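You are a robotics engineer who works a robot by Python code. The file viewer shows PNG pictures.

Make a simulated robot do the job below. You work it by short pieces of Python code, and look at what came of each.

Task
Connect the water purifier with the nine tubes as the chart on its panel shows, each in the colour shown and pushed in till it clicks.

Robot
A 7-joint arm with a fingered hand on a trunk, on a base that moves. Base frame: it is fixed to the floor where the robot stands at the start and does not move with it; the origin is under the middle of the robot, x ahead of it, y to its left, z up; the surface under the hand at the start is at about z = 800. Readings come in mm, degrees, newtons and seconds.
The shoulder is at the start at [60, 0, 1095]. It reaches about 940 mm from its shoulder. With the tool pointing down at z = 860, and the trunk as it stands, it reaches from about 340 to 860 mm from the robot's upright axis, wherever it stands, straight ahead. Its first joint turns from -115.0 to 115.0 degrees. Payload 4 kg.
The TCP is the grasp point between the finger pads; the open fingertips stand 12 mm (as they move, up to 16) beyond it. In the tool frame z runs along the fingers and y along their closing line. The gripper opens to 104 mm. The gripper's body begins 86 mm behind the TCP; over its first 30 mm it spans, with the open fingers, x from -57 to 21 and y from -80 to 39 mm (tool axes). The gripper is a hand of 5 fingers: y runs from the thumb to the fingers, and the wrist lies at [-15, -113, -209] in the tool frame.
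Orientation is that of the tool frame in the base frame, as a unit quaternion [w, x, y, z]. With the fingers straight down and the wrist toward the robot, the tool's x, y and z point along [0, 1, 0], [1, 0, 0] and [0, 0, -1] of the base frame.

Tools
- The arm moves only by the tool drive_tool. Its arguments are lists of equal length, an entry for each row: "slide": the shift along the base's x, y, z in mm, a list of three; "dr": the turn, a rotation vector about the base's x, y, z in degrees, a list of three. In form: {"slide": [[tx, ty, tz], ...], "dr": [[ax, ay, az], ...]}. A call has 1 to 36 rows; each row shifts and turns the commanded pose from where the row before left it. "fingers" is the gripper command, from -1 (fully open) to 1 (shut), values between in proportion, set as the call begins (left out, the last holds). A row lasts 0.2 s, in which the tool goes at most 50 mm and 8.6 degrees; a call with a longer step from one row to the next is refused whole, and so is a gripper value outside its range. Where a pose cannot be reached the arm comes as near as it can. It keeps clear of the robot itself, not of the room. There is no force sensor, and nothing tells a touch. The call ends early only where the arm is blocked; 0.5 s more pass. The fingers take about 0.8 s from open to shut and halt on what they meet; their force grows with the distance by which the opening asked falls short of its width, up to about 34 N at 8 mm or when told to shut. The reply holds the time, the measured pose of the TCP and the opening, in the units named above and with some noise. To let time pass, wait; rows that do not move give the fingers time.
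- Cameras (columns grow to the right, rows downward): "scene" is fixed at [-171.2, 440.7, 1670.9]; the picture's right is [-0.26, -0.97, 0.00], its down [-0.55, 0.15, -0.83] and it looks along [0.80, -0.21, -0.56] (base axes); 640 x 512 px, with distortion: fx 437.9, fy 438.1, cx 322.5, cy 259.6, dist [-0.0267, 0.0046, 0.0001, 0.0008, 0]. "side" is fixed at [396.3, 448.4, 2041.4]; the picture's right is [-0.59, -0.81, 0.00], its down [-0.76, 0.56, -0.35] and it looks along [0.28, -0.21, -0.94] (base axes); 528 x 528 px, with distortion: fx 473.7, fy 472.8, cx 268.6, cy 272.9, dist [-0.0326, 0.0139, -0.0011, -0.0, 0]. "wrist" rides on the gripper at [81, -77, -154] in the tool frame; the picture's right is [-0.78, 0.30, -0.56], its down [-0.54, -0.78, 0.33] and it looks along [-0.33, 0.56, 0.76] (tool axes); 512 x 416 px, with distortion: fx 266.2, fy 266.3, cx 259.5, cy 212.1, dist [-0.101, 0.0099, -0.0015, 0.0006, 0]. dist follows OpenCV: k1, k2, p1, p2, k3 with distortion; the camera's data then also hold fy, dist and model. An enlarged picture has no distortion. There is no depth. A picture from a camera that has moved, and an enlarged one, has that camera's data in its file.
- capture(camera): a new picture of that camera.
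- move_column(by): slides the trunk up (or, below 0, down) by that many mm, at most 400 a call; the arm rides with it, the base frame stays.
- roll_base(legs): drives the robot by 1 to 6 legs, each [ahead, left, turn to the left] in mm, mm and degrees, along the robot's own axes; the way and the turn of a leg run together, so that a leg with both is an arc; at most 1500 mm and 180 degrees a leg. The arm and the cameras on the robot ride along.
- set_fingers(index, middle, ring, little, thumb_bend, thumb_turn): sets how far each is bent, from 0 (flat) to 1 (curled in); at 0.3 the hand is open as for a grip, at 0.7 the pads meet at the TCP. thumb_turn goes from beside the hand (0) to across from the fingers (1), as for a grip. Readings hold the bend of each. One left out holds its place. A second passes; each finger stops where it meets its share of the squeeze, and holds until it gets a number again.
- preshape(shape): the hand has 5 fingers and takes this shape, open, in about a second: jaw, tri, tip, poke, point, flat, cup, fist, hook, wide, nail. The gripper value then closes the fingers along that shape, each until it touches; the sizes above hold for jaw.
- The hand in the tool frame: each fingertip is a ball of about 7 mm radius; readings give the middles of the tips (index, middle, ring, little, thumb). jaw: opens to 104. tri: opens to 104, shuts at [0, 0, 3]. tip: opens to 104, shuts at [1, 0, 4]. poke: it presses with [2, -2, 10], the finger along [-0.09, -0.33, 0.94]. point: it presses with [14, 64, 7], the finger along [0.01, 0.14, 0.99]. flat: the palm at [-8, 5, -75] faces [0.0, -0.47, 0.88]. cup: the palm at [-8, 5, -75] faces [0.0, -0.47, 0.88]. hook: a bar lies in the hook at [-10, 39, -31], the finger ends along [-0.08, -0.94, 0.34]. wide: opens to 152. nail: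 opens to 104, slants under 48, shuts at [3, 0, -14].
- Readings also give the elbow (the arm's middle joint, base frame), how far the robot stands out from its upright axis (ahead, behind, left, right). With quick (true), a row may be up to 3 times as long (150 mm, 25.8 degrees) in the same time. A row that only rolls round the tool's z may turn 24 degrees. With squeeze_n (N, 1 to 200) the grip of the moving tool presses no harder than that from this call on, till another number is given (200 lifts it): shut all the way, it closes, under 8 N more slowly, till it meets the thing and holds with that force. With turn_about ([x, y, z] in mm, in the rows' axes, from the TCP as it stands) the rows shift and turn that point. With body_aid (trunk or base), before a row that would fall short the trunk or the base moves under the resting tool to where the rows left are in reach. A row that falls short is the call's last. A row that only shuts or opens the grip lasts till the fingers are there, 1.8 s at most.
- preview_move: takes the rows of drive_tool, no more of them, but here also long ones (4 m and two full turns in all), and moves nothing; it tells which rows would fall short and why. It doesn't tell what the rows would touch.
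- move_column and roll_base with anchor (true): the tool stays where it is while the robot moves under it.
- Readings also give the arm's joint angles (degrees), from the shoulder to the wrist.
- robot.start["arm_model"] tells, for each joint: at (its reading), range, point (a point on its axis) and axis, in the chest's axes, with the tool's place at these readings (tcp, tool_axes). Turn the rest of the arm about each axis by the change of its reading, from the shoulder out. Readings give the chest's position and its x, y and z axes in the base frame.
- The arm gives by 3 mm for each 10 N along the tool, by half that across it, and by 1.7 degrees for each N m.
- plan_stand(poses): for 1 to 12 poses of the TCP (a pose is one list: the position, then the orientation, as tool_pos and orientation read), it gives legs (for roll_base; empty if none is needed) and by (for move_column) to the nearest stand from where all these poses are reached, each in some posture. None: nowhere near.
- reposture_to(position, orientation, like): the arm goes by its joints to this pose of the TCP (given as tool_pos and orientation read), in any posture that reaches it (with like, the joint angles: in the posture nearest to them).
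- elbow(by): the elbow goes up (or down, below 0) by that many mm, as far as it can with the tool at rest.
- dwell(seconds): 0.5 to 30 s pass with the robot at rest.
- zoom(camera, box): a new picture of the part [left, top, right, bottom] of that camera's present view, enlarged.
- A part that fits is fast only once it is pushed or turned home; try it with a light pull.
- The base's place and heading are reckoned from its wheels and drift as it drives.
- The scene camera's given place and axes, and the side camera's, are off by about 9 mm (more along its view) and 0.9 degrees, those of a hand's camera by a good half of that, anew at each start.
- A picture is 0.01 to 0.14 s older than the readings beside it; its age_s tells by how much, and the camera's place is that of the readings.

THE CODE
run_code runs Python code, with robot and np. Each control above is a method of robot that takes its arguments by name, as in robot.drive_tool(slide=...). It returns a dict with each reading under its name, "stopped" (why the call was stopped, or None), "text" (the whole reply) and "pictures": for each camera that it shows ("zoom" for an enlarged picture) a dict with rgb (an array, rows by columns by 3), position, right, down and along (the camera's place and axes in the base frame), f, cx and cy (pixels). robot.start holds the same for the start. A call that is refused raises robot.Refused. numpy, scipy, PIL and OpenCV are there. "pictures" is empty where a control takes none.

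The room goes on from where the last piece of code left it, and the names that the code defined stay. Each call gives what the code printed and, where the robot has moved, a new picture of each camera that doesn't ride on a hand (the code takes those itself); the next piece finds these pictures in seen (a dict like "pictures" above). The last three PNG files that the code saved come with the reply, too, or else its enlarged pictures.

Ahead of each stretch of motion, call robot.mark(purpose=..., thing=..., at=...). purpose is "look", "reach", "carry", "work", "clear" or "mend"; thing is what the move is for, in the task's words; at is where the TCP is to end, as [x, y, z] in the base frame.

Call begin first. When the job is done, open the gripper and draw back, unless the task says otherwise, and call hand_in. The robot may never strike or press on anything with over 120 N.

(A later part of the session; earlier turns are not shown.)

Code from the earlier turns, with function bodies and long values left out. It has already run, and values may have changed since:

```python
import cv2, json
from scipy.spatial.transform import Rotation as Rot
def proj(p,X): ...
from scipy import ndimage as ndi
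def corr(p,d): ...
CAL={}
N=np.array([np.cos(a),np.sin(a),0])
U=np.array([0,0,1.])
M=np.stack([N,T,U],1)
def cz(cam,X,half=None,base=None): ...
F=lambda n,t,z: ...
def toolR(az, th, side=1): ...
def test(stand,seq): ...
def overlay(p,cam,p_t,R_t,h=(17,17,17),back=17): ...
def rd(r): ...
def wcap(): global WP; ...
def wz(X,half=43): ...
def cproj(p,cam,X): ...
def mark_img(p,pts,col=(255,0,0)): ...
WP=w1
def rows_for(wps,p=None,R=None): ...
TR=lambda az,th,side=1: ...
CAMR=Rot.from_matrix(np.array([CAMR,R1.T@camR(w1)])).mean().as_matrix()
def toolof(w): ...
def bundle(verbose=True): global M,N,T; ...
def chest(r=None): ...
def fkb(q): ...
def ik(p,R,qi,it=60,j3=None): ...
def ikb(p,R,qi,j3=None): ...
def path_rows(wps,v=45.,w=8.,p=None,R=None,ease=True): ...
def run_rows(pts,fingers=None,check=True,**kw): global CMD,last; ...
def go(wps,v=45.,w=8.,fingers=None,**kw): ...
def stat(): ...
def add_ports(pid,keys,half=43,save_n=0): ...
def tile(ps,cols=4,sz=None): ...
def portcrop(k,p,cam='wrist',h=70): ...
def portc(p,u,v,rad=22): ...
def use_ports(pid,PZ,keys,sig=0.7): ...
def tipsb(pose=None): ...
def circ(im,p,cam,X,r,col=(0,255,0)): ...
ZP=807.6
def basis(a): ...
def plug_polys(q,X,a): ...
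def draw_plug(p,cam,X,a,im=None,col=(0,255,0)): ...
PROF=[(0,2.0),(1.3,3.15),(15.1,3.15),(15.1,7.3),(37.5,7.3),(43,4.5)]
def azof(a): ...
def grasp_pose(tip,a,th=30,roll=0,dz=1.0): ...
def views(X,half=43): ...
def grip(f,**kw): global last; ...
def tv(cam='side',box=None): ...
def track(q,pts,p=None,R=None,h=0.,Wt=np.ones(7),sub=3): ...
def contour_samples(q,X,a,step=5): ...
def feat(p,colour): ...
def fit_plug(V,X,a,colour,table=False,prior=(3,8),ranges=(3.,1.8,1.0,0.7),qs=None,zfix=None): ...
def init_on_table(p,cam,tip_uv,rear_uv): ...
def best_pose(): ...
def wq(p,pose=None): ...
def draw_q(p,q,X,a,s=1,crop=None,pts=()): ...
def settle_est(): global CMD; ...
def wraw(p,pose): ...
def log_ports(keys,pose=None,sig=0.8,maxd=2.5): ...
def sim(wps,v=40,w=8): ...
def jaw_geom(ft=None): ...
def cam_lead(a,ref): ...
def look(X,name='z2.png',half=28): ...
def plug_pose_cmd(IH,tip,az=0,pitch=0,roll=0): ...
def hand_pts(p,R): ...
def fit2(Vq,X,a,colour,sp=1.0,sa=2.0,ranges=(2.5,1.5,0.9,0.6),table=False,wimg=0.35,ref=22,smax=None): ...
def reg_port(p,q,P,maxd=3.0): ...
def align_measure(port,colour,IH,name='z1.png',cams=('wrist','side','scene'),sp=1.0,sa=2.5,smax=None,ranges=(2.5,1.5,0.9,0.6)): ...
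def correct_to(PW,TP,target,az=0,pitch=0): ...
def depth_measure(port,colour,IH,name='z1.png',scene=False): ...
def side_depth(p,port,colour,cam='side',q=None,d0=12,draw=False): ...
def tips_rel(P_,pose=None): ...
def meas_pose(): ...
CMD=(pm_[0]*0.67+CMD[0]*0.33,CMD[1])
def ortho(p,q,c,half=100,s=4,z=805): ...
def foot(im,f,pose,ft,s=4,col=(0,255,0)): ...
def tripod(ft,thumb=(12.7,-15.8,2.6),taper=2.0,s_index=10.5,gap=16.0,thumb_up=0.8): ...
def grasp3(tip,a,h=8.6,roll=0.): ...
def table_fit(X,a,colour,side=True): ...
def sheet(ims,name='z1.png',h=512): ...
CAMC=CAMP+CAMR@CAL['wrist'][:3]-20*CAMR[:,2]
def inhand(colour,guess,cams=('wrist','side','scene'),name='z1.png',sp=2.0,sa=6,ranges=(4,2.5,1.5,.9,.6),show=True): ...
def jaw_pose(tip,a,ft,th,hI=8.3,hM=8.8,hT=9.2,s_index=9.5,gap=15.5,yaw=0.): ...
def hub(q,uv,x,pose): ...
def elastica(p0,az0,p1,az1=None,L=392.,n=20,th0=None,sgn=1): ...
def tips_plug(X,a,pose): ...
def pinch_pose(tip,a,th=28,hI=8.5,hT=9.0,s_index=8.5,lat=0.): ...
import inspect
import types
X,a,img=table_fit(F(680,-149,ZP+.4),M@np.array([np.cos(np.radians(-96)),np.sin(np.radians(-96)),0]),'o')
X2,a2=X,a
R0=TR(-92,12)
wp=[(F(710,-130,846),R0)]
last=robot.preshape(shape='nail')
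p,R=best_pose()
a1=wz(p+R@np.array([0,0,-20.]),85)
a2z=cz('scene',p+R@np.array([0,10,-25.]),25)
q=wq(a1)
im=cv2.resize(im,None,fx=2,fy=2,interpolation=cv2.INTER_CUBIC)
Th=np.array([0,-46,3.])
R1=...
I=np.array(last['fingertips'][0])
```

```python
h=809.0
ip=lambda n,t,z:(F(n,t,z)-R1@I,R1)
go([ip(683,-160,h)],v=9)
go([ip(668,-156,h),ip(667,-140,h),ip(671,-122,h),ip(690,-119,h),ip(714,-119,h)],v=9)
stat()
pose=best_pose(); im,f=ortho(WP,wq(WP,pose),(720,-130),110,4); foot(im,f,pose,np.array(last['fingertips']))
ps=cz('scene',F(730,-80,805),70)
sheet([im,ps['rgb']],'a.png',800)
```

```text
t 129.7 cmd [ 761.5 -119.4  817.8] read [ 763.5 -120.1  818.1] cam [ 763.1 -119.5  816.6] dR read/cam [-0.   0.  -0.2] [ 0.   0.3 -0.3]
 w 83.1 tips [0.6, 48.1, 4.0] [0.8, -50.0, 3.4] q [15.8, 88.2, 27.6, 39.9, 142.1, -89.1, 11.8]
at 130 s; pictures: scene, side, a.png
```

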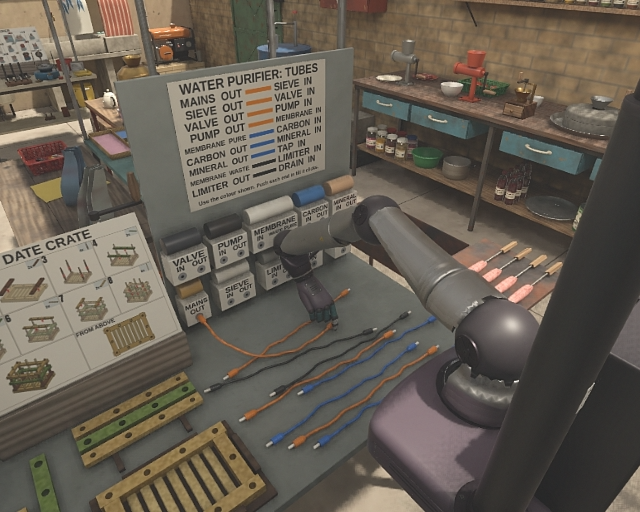

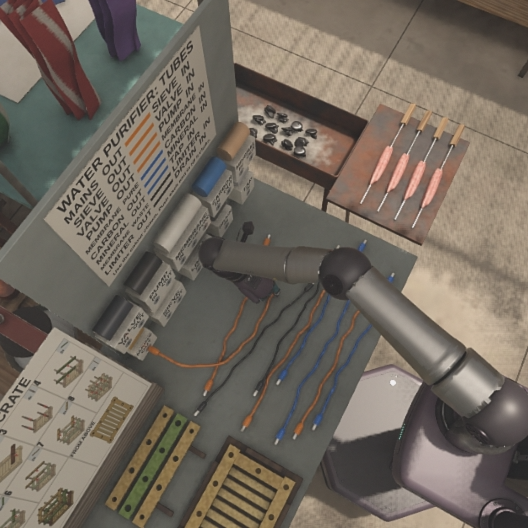

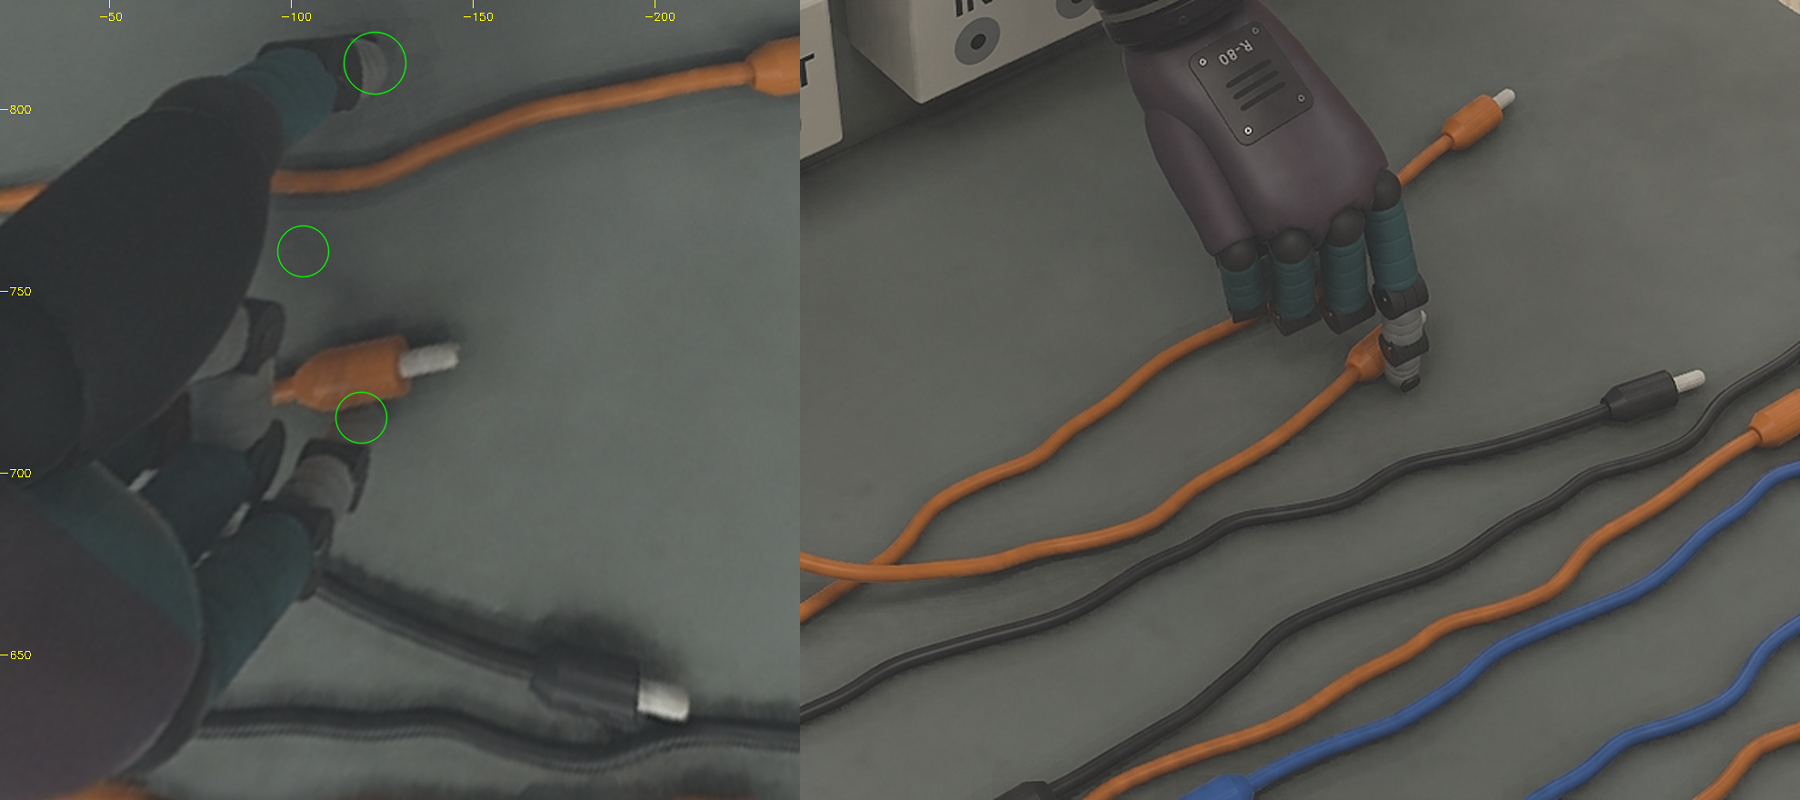

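```python
robot.mark(purpose='reach',thing='orange tube, free end',at=list(map(float,F(727,-118,797))))
a=M@np.array([np.cos(np.radians(-79)),np.sin(np.radians(-79)),0]); X=F(733,-146,ZP)
NP=np.array([1.5,0,-14.])
go([ip(706,-119,823)],v=12)
R2=TR(azof(a),15); g=X-29*a
go([(g+U*22-R2@NP,R2)],v=14,w=4,fingers=0.5); print(last['width'],last['fingertips']); stat()
X2,a2,img=table_fit(X,a,'o')
p,R=best_pose(); a1=wz(p+R@np.array([0,0,-14.]),60); q=wq(a1)
im=cv2.resize(a1['rgb'],None,fx=2,fy=2,interpolation=cv2.INTER_CUBIC)
for y in range(-70,71,10):
    for z in range(-60,11,10):
        u,v=proj(q,p+R@np.array([9.,y,z]))*2
        cv2.circle(im,(int(u),int(v)),2,(255,255,0) if (y%20 or z%20) else (255,0,0),-1)
        if y%20==0 and z%20==0: cv2.putText(im,f'{y},{z}',(int(u)+3,int(v)),0,.4,(0,255,255),1)
sheet([im,img],'a.png',760)
```

```text
26.2 [[2.6, 19.8, -14.9], [-9.5, -3.4, -47.2], [-24.8, -6.8, -56.2], [-35.6, -9.3, -61.8], [1.9, -20.9, -14.6]]
t 132.4 cmd [ 727.9 -119.7  815.7] read [ 728.4 -120.9  815.9] cam [ 729.2 -120.9  816.9] dR read/cam [-0.  -0.1  0. ] [-0.1  0.1 -0.2]
 w 26.2 tips [2.6, 19.8, -14.9] [1.9, -20.9, -14.6] q [14.5, 85.8, 26.7, 50.9, 132.9, -87.9, 10.7]
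plug [ 733.  -146.   807.6] az -79.0 [(3, 144)] was [ 733.  -146.   807.6] -79.0
at 132 s; pictures: scene, side, a.png
```

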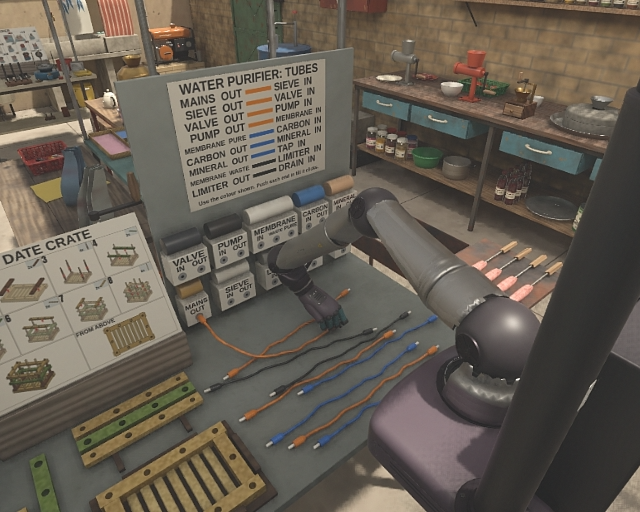

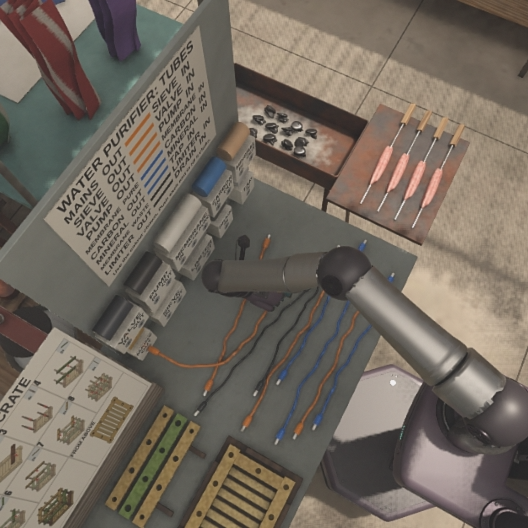

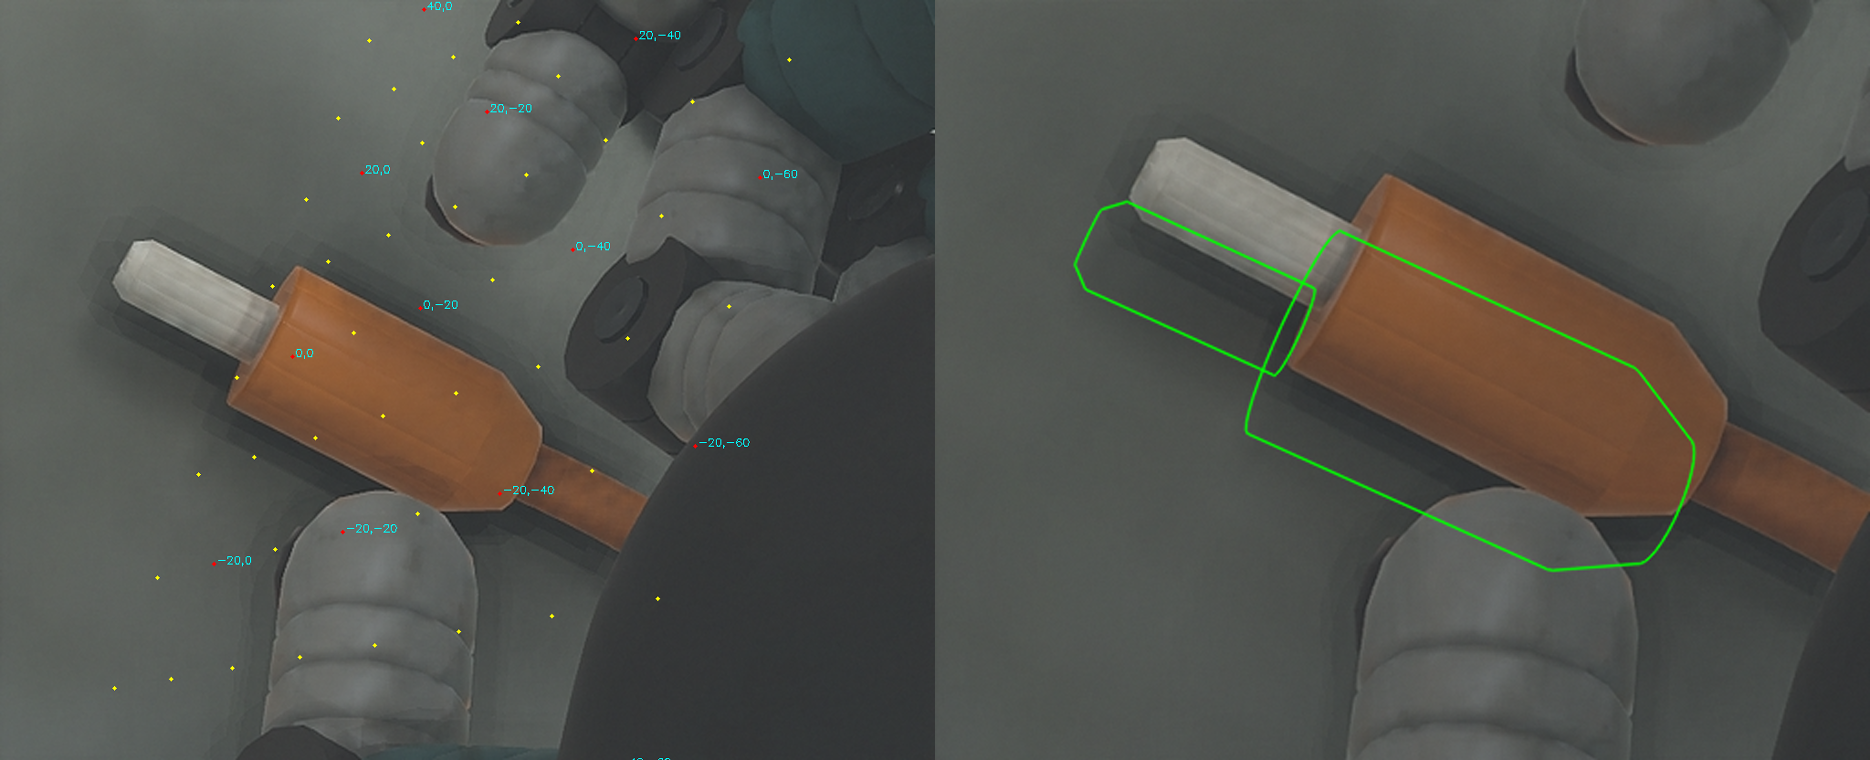

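```python
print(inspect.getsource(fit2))
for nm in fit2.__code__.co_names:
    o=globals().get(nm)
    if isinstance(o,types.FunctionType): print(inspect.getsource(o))
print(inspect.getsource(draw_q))
X2,a2,img=table_fit(X-5*np.cross(U,a),a,'o'); sheet([img],'a.png',500)
```

```text
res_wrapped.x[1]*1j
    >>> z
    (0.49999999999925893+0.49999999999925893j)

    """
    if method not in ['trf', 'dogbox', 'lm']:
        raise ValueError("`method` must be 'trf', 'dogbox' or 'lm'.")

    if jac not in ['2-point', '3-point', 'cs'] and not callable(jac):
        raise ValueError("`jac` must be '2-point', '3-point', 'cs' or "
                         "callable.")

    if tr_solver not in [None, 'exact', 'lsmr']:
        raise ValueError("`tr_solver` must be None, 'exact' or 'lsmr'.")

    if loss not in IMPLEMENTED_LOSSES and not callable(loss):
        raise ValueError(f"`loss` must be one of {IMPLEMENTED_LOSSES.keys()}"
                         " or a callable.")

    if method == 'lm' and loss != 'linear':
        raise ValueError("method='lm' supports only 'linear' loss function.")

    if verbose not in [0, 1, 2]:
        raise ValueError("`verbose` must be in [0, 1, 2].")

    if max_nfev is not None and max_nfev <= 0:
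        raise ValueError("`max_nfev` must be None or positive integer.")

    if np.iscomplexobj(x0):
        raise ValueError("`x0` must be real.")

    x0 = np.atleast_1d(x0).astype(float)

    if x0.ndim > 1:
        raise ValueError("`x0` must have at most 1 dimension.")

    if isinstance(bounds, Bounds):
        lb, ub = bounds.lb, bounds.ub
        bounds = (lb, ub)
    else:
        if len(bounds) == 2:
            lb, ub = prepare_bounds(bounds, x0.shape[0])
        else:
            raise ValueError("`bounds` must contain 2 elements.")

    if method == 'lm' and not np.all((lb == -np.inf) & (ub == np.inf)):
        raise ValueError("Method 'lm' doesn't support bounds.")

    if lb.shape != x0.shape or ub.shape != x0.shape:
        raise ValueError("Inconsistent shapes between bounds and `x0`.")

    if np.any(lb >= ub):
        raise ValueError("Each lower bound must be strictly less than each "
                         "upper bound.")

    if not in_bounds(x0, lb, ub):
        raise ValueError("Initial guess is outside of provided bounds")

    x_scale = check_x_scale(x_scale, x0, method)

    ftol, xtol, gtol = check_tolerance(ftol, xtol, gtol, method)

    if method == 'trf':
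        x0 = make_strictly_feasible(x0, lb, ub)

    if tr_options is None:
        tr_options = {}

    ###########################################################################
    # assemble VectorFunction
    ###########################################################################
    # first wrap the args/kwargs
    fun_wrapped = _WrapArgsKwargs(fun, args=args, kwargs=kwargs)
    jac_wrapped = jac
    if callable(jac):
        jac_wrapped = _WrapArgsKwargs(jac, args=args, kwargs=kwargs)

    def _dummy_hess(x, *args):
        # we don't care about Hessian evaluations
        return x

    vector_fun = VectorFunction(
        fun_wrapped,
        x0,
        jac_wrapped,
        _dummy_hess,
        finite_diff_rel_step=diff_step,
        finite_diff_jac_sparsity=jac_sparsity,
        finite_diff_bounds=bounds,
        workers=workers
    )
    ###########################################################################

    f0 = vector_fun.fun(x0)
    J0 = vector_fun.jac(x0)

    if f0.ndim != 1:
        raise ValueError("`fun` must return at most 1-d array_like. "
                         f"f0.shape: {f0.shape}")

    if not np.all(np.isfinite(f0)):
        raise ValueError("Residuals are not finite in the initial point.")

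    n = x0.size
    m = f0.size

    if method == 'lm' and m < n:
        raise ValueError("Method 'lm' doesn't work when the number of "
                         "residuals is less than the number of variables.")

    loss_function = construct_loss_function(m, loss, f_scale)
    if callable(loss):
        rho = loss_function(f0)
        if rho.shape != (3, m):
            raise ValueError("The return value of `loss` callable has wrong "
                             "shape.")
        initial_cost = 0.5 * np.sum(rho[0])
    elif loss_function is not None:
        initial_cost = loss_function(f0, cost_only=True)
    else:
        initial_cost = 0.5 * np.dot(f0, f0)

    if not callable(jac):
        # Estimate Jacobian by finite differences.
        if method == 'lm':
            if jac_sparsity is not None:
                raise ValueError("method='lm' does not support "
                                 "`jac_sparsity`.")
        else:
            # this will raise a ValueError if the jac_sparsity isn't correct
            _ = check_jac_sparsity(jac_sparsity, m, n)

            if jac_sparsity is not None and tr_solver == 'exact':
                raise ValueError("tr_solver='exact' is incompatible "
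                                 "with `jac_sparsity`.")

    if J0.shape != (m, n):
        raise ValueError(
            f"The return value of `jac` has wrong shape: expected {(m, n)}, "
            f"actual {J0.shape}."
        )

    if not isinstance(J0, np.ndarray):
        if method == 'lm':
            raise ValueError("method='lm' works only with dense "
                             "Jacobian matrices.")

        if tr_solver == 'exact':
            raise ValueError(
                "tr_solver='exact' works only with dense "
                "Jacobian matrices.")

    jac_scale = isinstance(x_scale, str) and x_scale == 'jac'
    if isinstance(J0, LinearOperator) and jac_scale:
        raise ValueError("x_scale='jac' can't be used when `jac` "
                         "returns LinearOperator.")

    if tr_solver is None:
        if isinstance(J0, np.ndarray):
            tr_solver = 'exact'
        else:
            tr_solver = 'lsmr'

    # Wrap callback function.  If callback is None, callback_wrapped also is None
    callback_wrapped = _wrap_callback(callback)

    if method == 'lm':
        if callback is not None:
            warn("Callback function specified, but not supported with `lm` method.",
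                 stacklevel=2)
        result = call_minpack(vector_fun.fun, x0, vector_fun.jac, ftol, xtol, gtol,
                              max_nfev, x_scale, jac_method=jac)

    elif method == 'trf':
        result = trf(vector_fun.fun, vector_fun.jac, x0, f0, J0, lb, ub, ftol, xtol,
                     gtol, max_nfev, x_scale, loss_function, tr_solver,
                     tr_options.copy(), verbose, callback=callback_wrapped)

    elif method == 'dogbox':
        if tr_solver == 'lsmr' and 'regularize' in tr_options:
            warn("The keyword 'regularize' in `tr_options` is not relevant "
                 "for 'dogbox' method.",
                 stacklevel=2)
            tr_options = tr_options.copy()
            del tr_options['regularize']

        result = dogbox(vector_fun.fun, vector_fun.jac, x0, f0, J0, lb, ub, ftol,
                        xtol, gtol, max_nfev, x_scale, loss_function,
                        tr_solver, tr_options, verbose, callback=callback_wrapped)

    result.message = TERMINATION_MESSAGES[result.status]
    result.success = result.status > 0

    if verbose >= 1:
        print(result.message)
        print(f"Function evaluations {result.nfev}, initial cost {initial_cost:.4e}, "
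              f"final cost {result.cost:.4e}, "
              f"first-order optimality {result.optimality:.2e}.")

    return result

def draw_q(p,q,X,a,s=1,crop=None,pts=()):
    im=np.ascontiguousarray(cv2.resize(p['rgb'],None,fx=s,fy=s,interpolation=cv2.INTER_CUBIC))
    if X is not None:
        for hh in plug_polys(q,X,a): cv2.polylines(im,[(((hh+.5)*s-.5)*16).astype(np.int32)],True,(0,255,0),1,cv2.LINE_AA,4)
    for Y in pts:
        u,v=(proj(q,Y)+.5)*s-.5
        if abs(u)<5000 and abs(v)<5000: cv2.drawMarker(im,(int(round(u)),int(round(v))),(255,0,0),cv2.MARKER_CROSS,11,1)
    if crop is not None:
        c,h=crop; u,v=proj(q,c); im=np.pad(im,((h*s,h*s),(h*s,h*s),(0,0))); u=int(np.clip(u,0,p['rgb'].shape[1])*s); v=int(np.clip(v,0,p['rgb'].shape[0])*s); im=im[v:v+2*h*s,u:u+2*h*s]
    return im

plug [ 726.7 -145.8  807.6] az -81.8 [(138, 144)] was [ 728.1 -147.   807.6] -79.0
at 132 s; pictures: a.png
```

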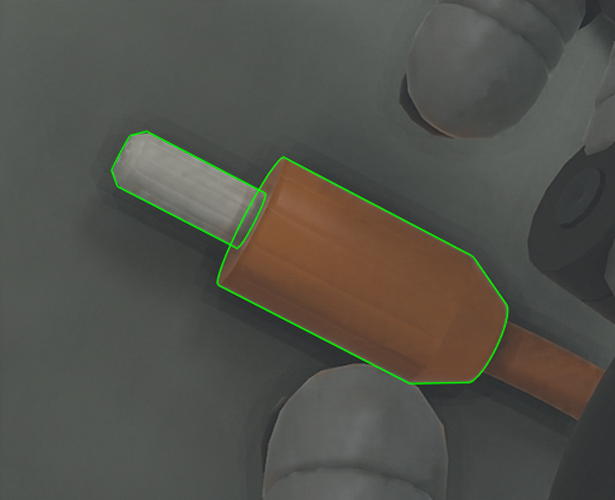

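```python
NP=np.array([2.3,-.4,-14.8])
R2=TR(azof(a2),15); g=X2-29*a2; g[2]=808.3
go([(g+U*12-R2@NP,R2),(g-R2@NP,R2)],v=8,w=3)
stat(); print(((best_pose()[0]+best_pose()[1]@NP)-g)@M)
i0=wz(g,45)['rgb']
last=robot.drive_tool(slide=[[0,0,0]],dr=[[0,0,0]],fingers=1.0,squeeze_n=5); stat()
i1=wz(g,45)['rgb']
GB=np.stack([R2.T@a2,R2.T@np.cross(U,a2),R2.T@U],1)
IH=inhand('o',(R2.T@(X2-CMD[0]),R2.T@a2),cams=('wrist',),show=False)
sheet([i0,i1],'a.png',700)
```

```text
t 133.5 cmd [ 722.4 -118.7  793.4] read [ 722.2 -120.6  794.3] cam [ 722.9 -119.5  795.2] dR read/cam [-0.2  0.1 -0.1] [-0.1  0.3 -0.4]
 w 26.2 tips [2.6, 19.8, -14.9] [1.9, -20.9, -14.6] q [14.4, 89.0, 26.8, 48.3, 133.6, -87.7, 12.5]
[ 0.1 -0.8  0.9]
t 135.2 cmd [ 722.4 -118.7  793.4] read [ 722.1 -120.7  794. ] cam [ 722.8 -119.4  795.1] dR read/cam [-0.2  0.1 -0.1] [-0.1  0.2 -0.4]
 w 9.0 tips [2.9, 10.4, -13.2] [3.8, -13.9, -15.1] q [14.4, 89.0, 26.8, 48.3, 133.6, -87.7, 12.5]
tip [ 728.1 -146.9  807.9] az -80.7 pitch 0.6 | tool tip [30.4 -1.7 -6. ] axis [96.8 -2.2 25. ] cam lead 47.6 [(129, 150)]
   index [-28.7 -11.5   0. ] middle [-50.7   2.5  36.8] thumb [-27.8  12.8   2.1]
at 135 s; pictures: scene, side, a.png
```

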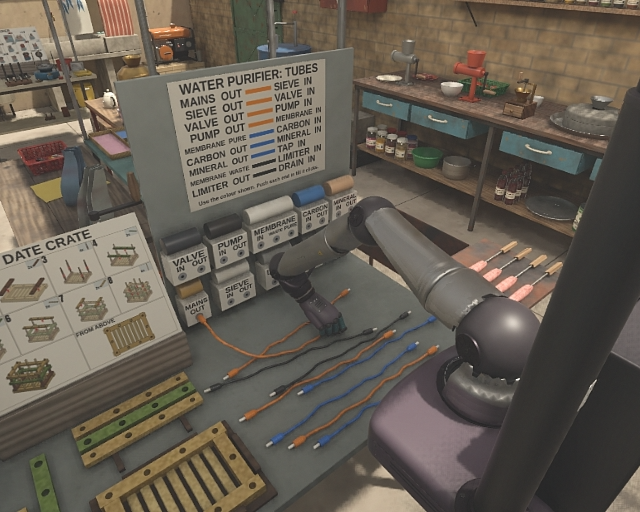

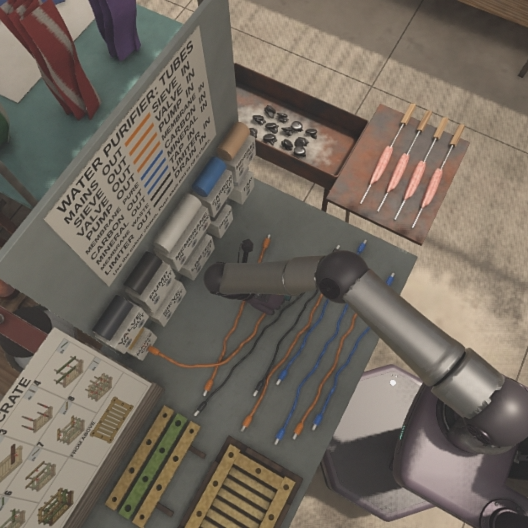

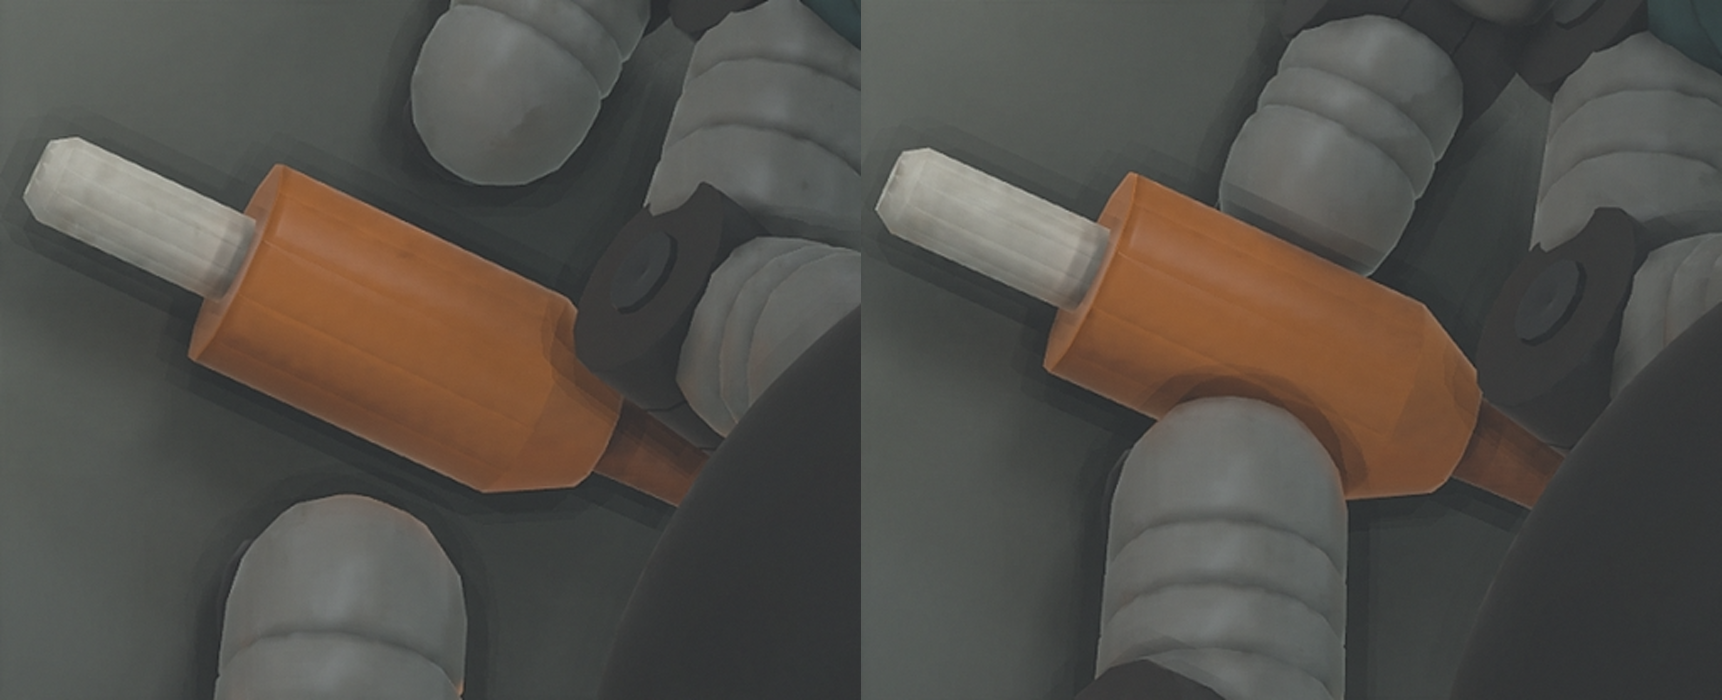

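```python
robot.mark(purpose='carry',thing='orange tube, free end to SIEVE IN',at=list(map(float,CAL['P']['SI']-N*30)))
go([(CMD[0]+U*4,CMD[1])],v=4,fingers=1.0,squeeze_n=15); stat()
go([(CMD[0]+U*24,CMD[1])],v=8); stat()
IH=inhand('o',IH,cams=('wrist','scene'),name='a.png')
```

```text
t 136.4 cmd [ 722.4 -118.7  797.4] read [ 722.2 -118.7  796.7] cam [ 723.9 -119.7  798. ] dR read/cam [-0.2  0.1 -0.1] [-0.1  0.1 -0.3]
 w 7.3 tips [3.4, 10.2, -12.4] [3.8, -13.9, -15.1] q [14.4, 88.5, 26.9, 48.7, 133.6, -87.8, 12.6]
t 137.7 cmd [ 722.4 -118.7  821.4] read [ 723.4 -120.4  821.3] cam [ 724.  -118.8  822.5] dR read/cam [-0.2  0.1 -0.1] [-0.1  0.2 -0.3]
 w 7.4 tips [3.4, 10.2, -12.4] [3.8, -13.9, -15.1] q [15.2, 85.2, 27.5, 51.6, 133.9, -88.8, 13.0]
tip [ 729.3 -146.3  835.1] az -79.7 pitch 1.1 | tool tip [30.1 -2.2 -5.8] axis [97.  -3.9 24.2] cam lead 50.8 [(126, 150), (1, 46)]
   index [-28.  -11.3  -0. ] middle [-50.8   1.9  41.8] thumb [-27.3  12.8   2.7]
at 138 s; pictures: scene, side, a.png
```

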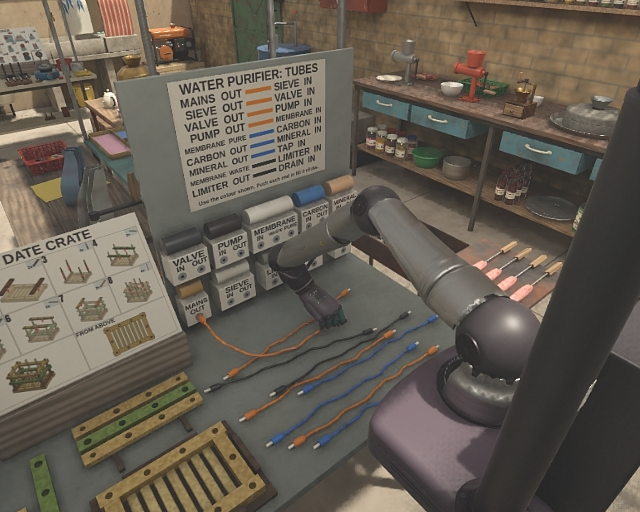

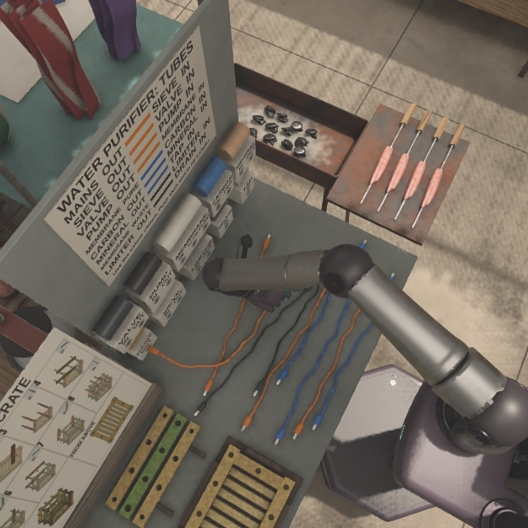

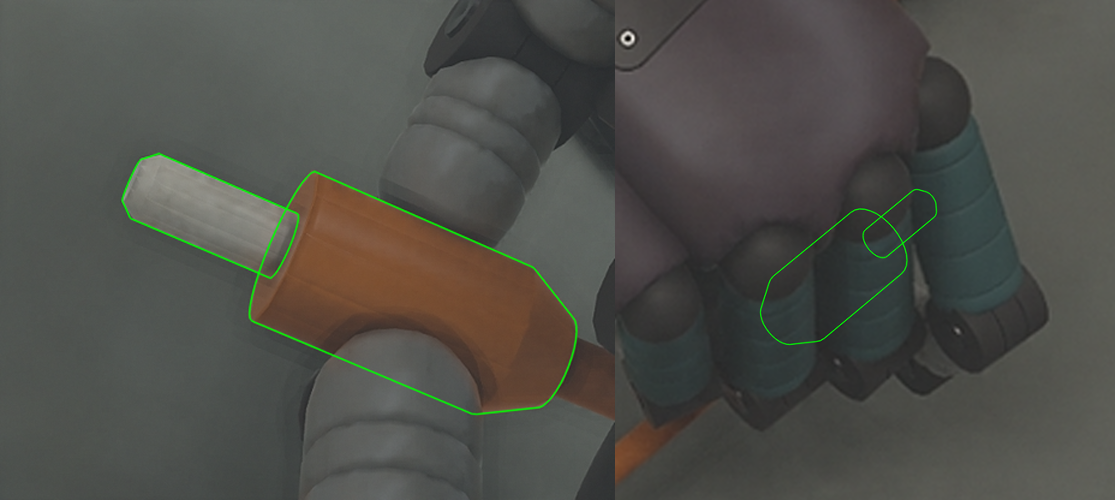

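```python
def clr(p,R):
    """clearance (mm) of camera, wrist etc. from boxes / panel / crate board"""
    out={}
    cor=np.array([[i,j,k] for i in(-12,12) for j in(-12,12) for k in(-12,12)],float)@CAMR.T+CAMC
    parts={'cam':((p+cor@R.T)@M,0),'wrist':(((p+R@np.array([-15,-113,-209.]))@M)[None],52),'flange':(((p+R@np.array([-18,-65,-130.]))@M)[None],42),'thumb':(((p+R@np.array([5,-48,-70.]))@M)[None],18)}
    for k,(P,r) in parts.items():
        ds=[]
        for n,t,z in P:
            db=np.linalg.norm([max(918.7-n,0),max(t-225,-380-t,0),max(z-1113,853-z,0)])
            dp=np.linalg.norm([max(968.7-n,0),max(t-240,-395-t,0)])
            # crate board: segment (850,922)-(998,1180), t>=245
            A=np.array([850,922.]);B=np.array([998,1180.]); x=np.array([n,z]); s=np.clip((x-A)@(B-A)/((B-A)@(B-A)),0,1); e=x-A-s*(B-A); d2=np.linalg.norm(e)
            if e@np.array([258,-148.])>0 and 0<s<1 or (z<922 and n>850): d2=0
            dc=np.hypot(d2,max(245-t,0))
            ds.append(min(db,dp,dc)-r)
        out[k]=min(ds)
    return out
def chk(wps,v=30,w=6):
    rows=path_rows(wps,v,w); C=[clr(*r) for r in rows]
    print('clearance',{k:round(min(c[k] for c in C)) for k in C[0]},end=' '); return sim(wps,v,w)
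def AZ(az,pitch=0): return M@Rot.from_euler('ZY',[az,-pitch],degrees=True).apply([1,0,0])
def by_rear(n,t,z,az,pitch,roll=0): return plug_pose_cmd(IH,F(n,t,z)+43*AZ(az,pitch),az,pitch,roll)
W=[by_rear(755,-97,842,-64,8),by_rear(788,-85,846,-50,12),by_rear(815,-62,848,-35,13),by_rear(836,-30,850,-20,13),by_rear(846,10,852,-6,13),by_rear(850,60,858,0,13)]
chk(W)
go(W[:2],v=15,w=5); stat()
IH1=inhand('o',IH,cams=('wrist',),name='z1.png',show=False)
sheet([wz(CMD[0]+CMD[1]@NP,60)['rgb'],cz('scene',F(780,0,830),70)['rgb']],'a.png',600)
```

```text
clearance {'cam': 20, 'wrist': 40, 'flange': 68, 'thumb': 56} end q [ -7.  78.  20.  64.  97. -61. -10.] min|J6| 61.0 margin [ 98.  70. 120.  49.  32.  27. 160.] maxstep 3.0
t 140.0 cmd [798.4 -99.1 836.5] read [798.8 -99.7 836.4] cam [799.4 -98.5 837. ] dR read/cam [-0.1 -0.4 -0.2] [-0.2 -0.4 -0.3]
 w 6.3 tips [3.0, 10.1, -13.3] [4.3, -14.2, -14.6] q [4.8, 83.9, 22.3, 52.7, 117.3, -81.4, 4.9]
tip [ 817.4 -118.7  857. ] az -48.1 pitch 18.3 | tool tip [33.1 -2.9 -6.3] axis [98.8 -7.5 13.8] cam lead 69.8 [(119, 147)]
   index [-31.7 -10.7   2.8] middle [-49.    3.3  45.9] thumb [-28.8  13.5   4.1]
at 141 s; pictures: scene, side, a.png
```

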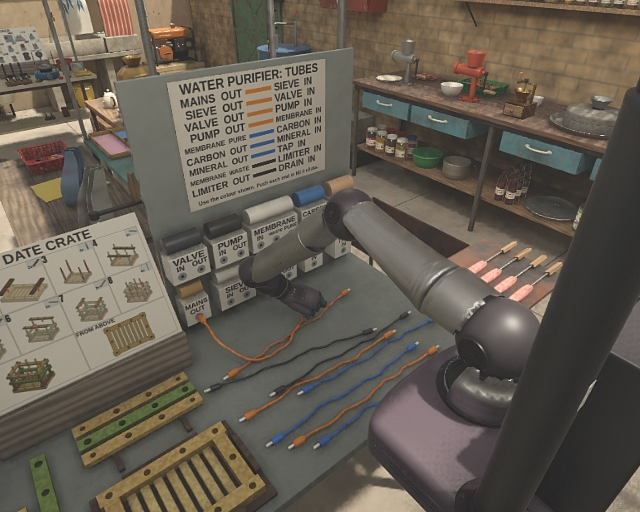

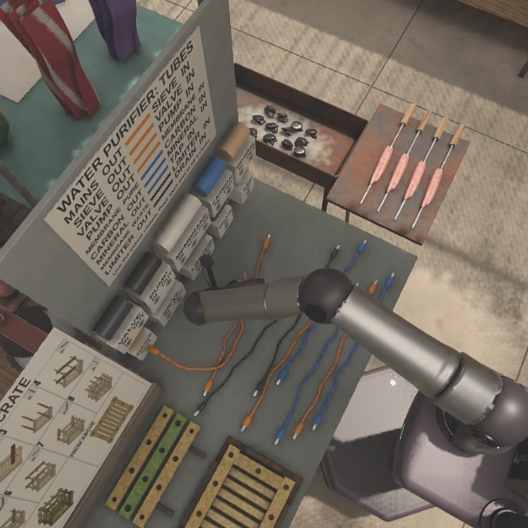

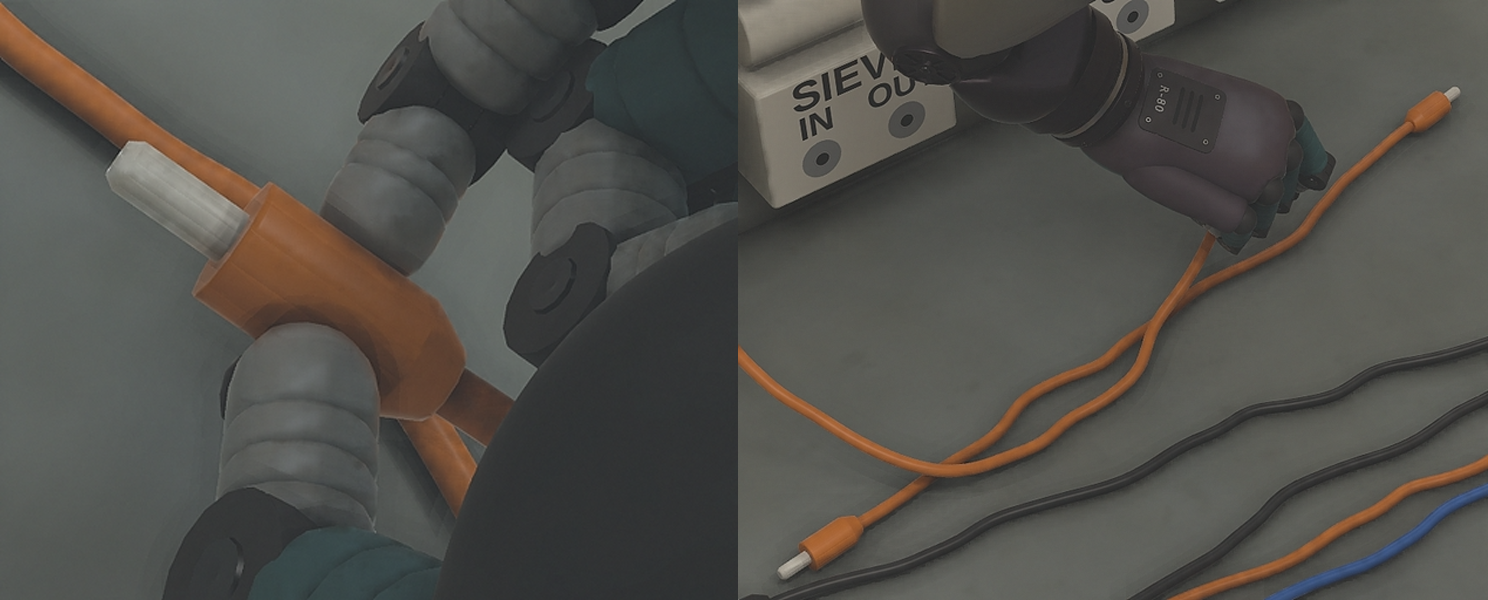

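```python
def tipview(half=42,IHx=None,s=2,r=(7,7)):
    p,R=best_pose(); pz=wz(p+R@NP,half); q=wq(pz,(p,R))
    im=draw_q(pz,q,p+R@IHx[0],R@IHx[1],s) if IHx is not None else cv2.resize(pz['rgb'],None,fx=s,fy=s,interpolation=cv2.INTER_CUBIC)
    for k,rr in zip((0,4),r):
        c=p+R@np.array(last['fingertips'][k]); d=c-q['position']; d/=np.linalg.norm(d); e1=np.cross(d,U); e1/=np.linalg.norm(e1); e2=np.cross(d,e1)
        th=np.linspace(0,2*np.pi,60); uv=proj(q,c+rr*(np.outer(np.cos(th),e1)+np.outer(np.sin(th),e2)))
        cv2.polylines(im,[((uv+.5)*s-.5).astype(np.int32)],True,(0,255,255),1,cv2.LINE_AA)
    return im
print(last['text'])
sheet([tipview(42,IH1),tipview(42,IH)],'a.png',760)
```

```text
clock: 140.0
tool_pos: [765.5, 249.0, 836.4]
orientation: [0.048, 0.946, -0.231, 0.223]
width: 6.3
shape: nail
bend: [0.75, 1.0, 1.0, 1.0, 0.5, 1.0]
fingertips: [[3.0, 10.1, -13.3], [-9.1, -2.1, -58.6], [-25.9, -4.3, -65.1], [-37.6, -5.0, -70.5], [4.3, -14.2, -14.6]]
joint angles: [4.8, 83.9, 22.3, 52.7, 117.3, -81.4, 4.9]
elbow: [532.1, 215.4, 1256.1]
joints allow a turn about the tool's z of: [190.0, -190.0]
trunk travel left (down, up): [-795.0, 195.0]
robot x, y, heading: [149.1, 69.6, 24.7]
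stands out: [718.0, 276.0, 276.0, 276.0]
chest position: [151.7, 74.0, 1217.1]
chest axes: [[0.9082, 0.4184, -0.0023], [-0.4184, 0.9082, -0.0006], [0.0018, 0.0015, 1.0]]
at 141 s; pictures: a.png
```

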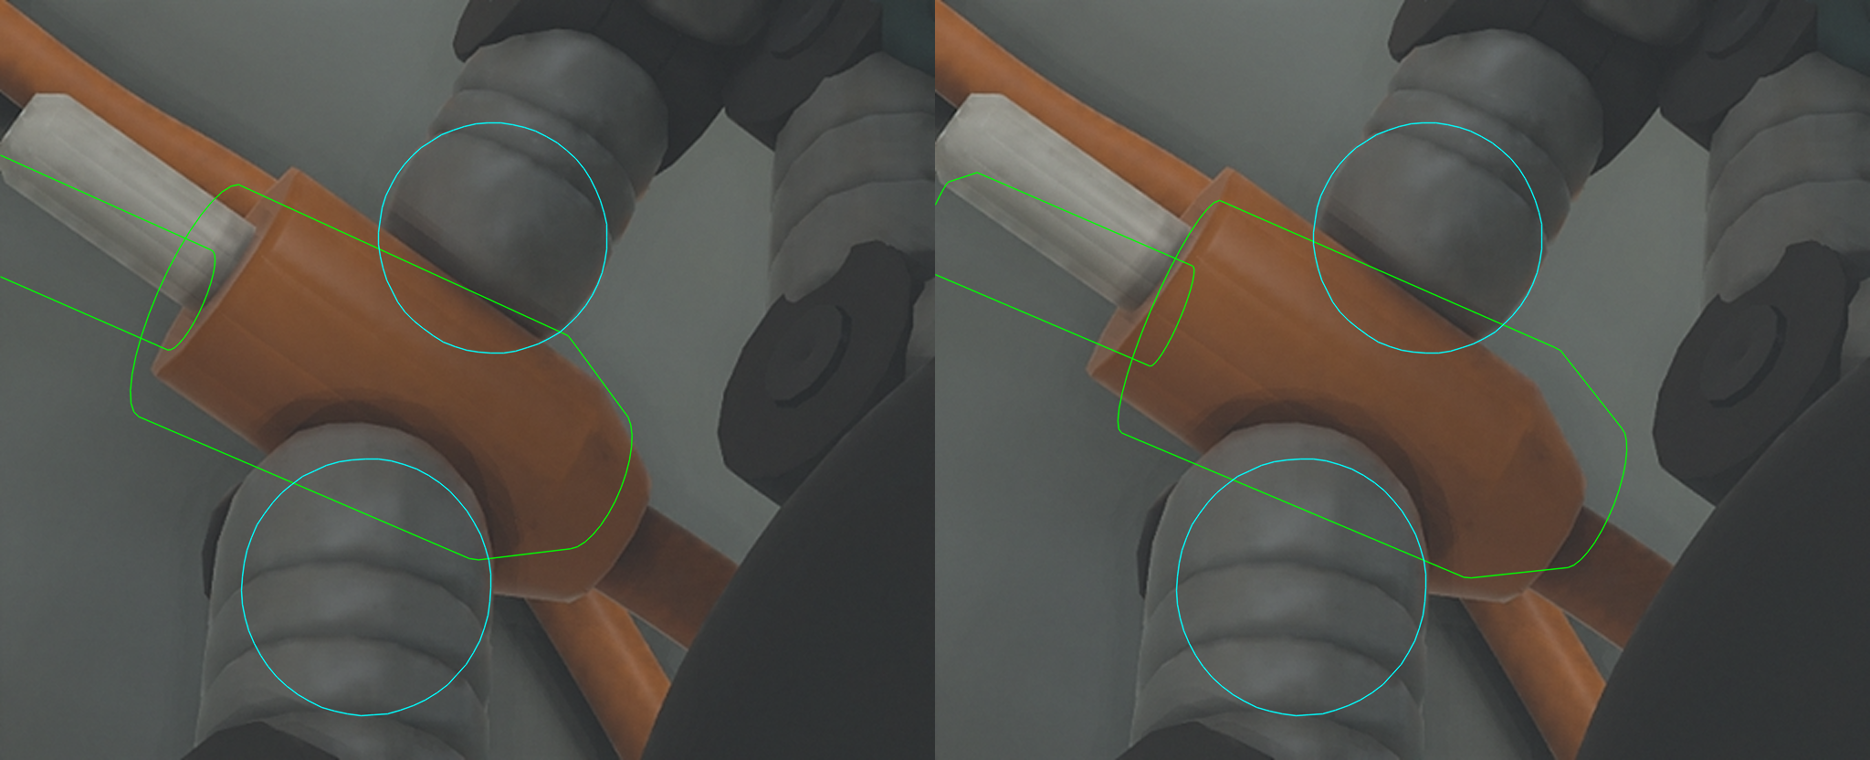

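```python
print(PROF)
def sil_score(p,q,Xs,As,colour,dl=1.0):
    """edge score of many candidate poses"""
    fs=feat(p,colour); sc=q['f']/((Xs.mean(0)-q['position'])@q['along']); key=('_b',colour,round(dl*sc*.5,1))
    if key not in p: p[key]=[ndi.gaussian_filter(f_,max(dl*sc*.5,.01)) for f_ in fs]
    fb=p[key]; V=Xs-20*As-q['position']; V/=np.linalg.norm(V,axis=1)[:,None]
    E=np.cross(As,V); E/=np.linalg.norm(E,axis=1)[:,None]; G=np.cross(E,As); G*=np.sign((G*V).sum(1))[:,None]   # G: away from the camera
    fw=-np.sign((As*V).sum(1))[:,None]*G
    items=[]
    for sg in(-1,1):
        for s in (2,5,8,11): items.append((0,Xs-s*As+sg*3.15*E,sg*E))
        for s in (16.5,19,22,25,28,31,34,36.5): items.append((1,Xs-s*As+sg*7.3*E,sg*E))
        for s,r in((39,6.3),(41,5.)): items.append((1,Xs-s*As+sg*r*E,sg*E*.8-As*.6))
        for l in (4.6,6.2): items.append((1,Xs-15.1*As+sg*l*E+np.sqrt(7.3**2-l*l)*fw,As))
    for l in(-1.5,0,1.5): items.append((0,Xs+l*E+1.5*fw,As))
    tot=np.zeros(len(Xs)); H,W_=fb[0].shape
    for k,Pn,Nn in items:
        ui=proj(q,Pn-dl*Nn); uo=proj(q,Pn+dl*Nn)
        g=ndi.map_coordinates(fb[k],ui[:,::-1].T,order=1,mode='nearest')-ndi.map_coordinates(fb[k],uo[:,::-1].T,order=1,mode='nearest')
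        tot+=np.tanh(np.clip(g,-5,None)/(25 if k==0 else (45 if colour!='k' else 30)))*(1.5 if k==0 else 1)
    return tot
def coarse(Vq,X,a,colour,sp=3.,sa=10.,table=False,n=3000,ref=28,seed=0):
    rng=np.random.default_rng(seed); e1,e2=basis(a); S0=np.array([sp,sp,.01 if table else sp,sa,.01 if table else sa],float); mu=np.zeros(5); 
    def poses(x):
        A=a+np.tan(np.radians(np.clip(x[:,3:4],-60,60)))*e1+np.tan(np.radians(np.clip(x[:,4:5],-60,60)))*e2; A/=np.linalg.norm(A,axis=1)[:,None]; return X-ref*a+x[:,:3]+ref*A,A
    x=rng.normal(size=(n,5))*S0*1.2
    for it,dl in enumerate((2.,1.5,1.1,.8,.6)):
        Xs,As=poses(x); s=sum(sil_score(p,q,Xs,As,colour,max(dl,1.0*((X-q['position'])@q['along'])/q['f'])) for p,q in Vq)-.35*((x/S0)**2).sum(1)
        top=x[np.argsort(-s)[:40]]; best=s.max()
        x=top[rng.integers(0,40,n//2)]+rng.normal(size=(n//2,5))*np.minimum(S0,np.array([1,1,1,3,3])*dl*.6); x[:40]=top
    Xs,As=poses(top[:10].mean(0)[None]); return Xs[0],As[0],best
def table_fit(X,a,colour,sp=5,sa=8,half=50):
    pz=wz(X-22*a,half); Vq=[(pz,wq(pz))]; X=np.array([X[0],X[1],ZP]); a=a*[1,1,0]; a/=np.linalg.norm(a)
    Xc,ac,b=coarse(Vq,X,a,colour,sp,sa,table=True)
    X2,a2,inf=fit2(Vq,Xc,ac,colour,2.5,5,table=True,ranges=(1.5,1,.6)); print('plug',X2@M,'az %.1f'%azof(a2),inf,'score %.0f'%b,'was',X@M,'%.1f'%azof(a))
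    return X2,a2,draw_q(*Vq[0],X2,a2)
def inhand(colour,guess,cams=('wrist',),sp=1.5,sa=9):
    global IMS
    pt,Rt=best_pose(); X=pt+Rt@guess[0]; a=Rt@guess[1]; Vq=[]
    for cam in cams:
        if cam=='wrist': p=wz(X-20*a,50); Vq.append((p,wq(p,(pt,Rt))))
        else: p=cz(cam,X-18*a); Vq.append((p,corr(p,CAL[cam])))
    Xc,ac,b=coarse(Vq,X,a,colour,sp,sa)
    Xh,ah,inf=fit2(Vq,Xc,ac,colour,1.5,6,ranges=(1.5,1.,.7,.5))
    tt=Rt.T@(Xh-pt); at=Rt.T@ah; ft=np.array(last['fingertips'])
    up=GB[:,2]-at*(at@GB[:,2]); up/=np.linalg.norm(up); Bm=np.stack([at,np.cross(up,at),up],1)
    print('tip',Xh@M,'az %.1f pitch %.1f'%(azof(ah),np.degrees(np.arcsin(ah[2]))),'| tool tip',tt,'theta %.1f psi %.1f'%(np.degrees(np.arctan2(at[2],at[0])),np.degrees(np.arcsin(at[1]))),'cam lead %.1f'%cam_lead(at,tt-15.1*at),inf,'score %.0f'%b)
    print('   index',(ft[0]-tt)@Bm,'thumb',(ft[4]-tt)@Bm,'middle',(ft[1]-tt)@Bm)
    IMS=[draw_q(p,q,Xh,ah) if c=='wrist' else draw_q(p,q,Xh,ah,3,(Xh-18*ah,100)) for c,(p,q) in zip(cams,Vq)]
    return tt,at
import time; t0=time.time()
IH1=inhand('o',IH); print(time.time()-t0)
sheet(IMS+[cz('side',CMD[0],45)['rgb']],'a.png',700)
```

```text
[(0, 2.0), (1.3, 3.15), (15.1, 3.15), (15.1, 7.3), (37.5, 7.3), (43, 4.5)]
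tip [ 812.  -121.3  856.6] az -61.8 pitch 15.0 | tool tip [31.8  2.9 -6.6] theta 11.0 psi 9.0 cam lead 41.3 [(113, 142)] score 25
   index [-28.1 -11.7   1. ] thumb [-30.9  12.4   2.8] middle [-50.3  -3.3  43.2]
1.6760919094085693
at 141 s; pictures: a.png
```

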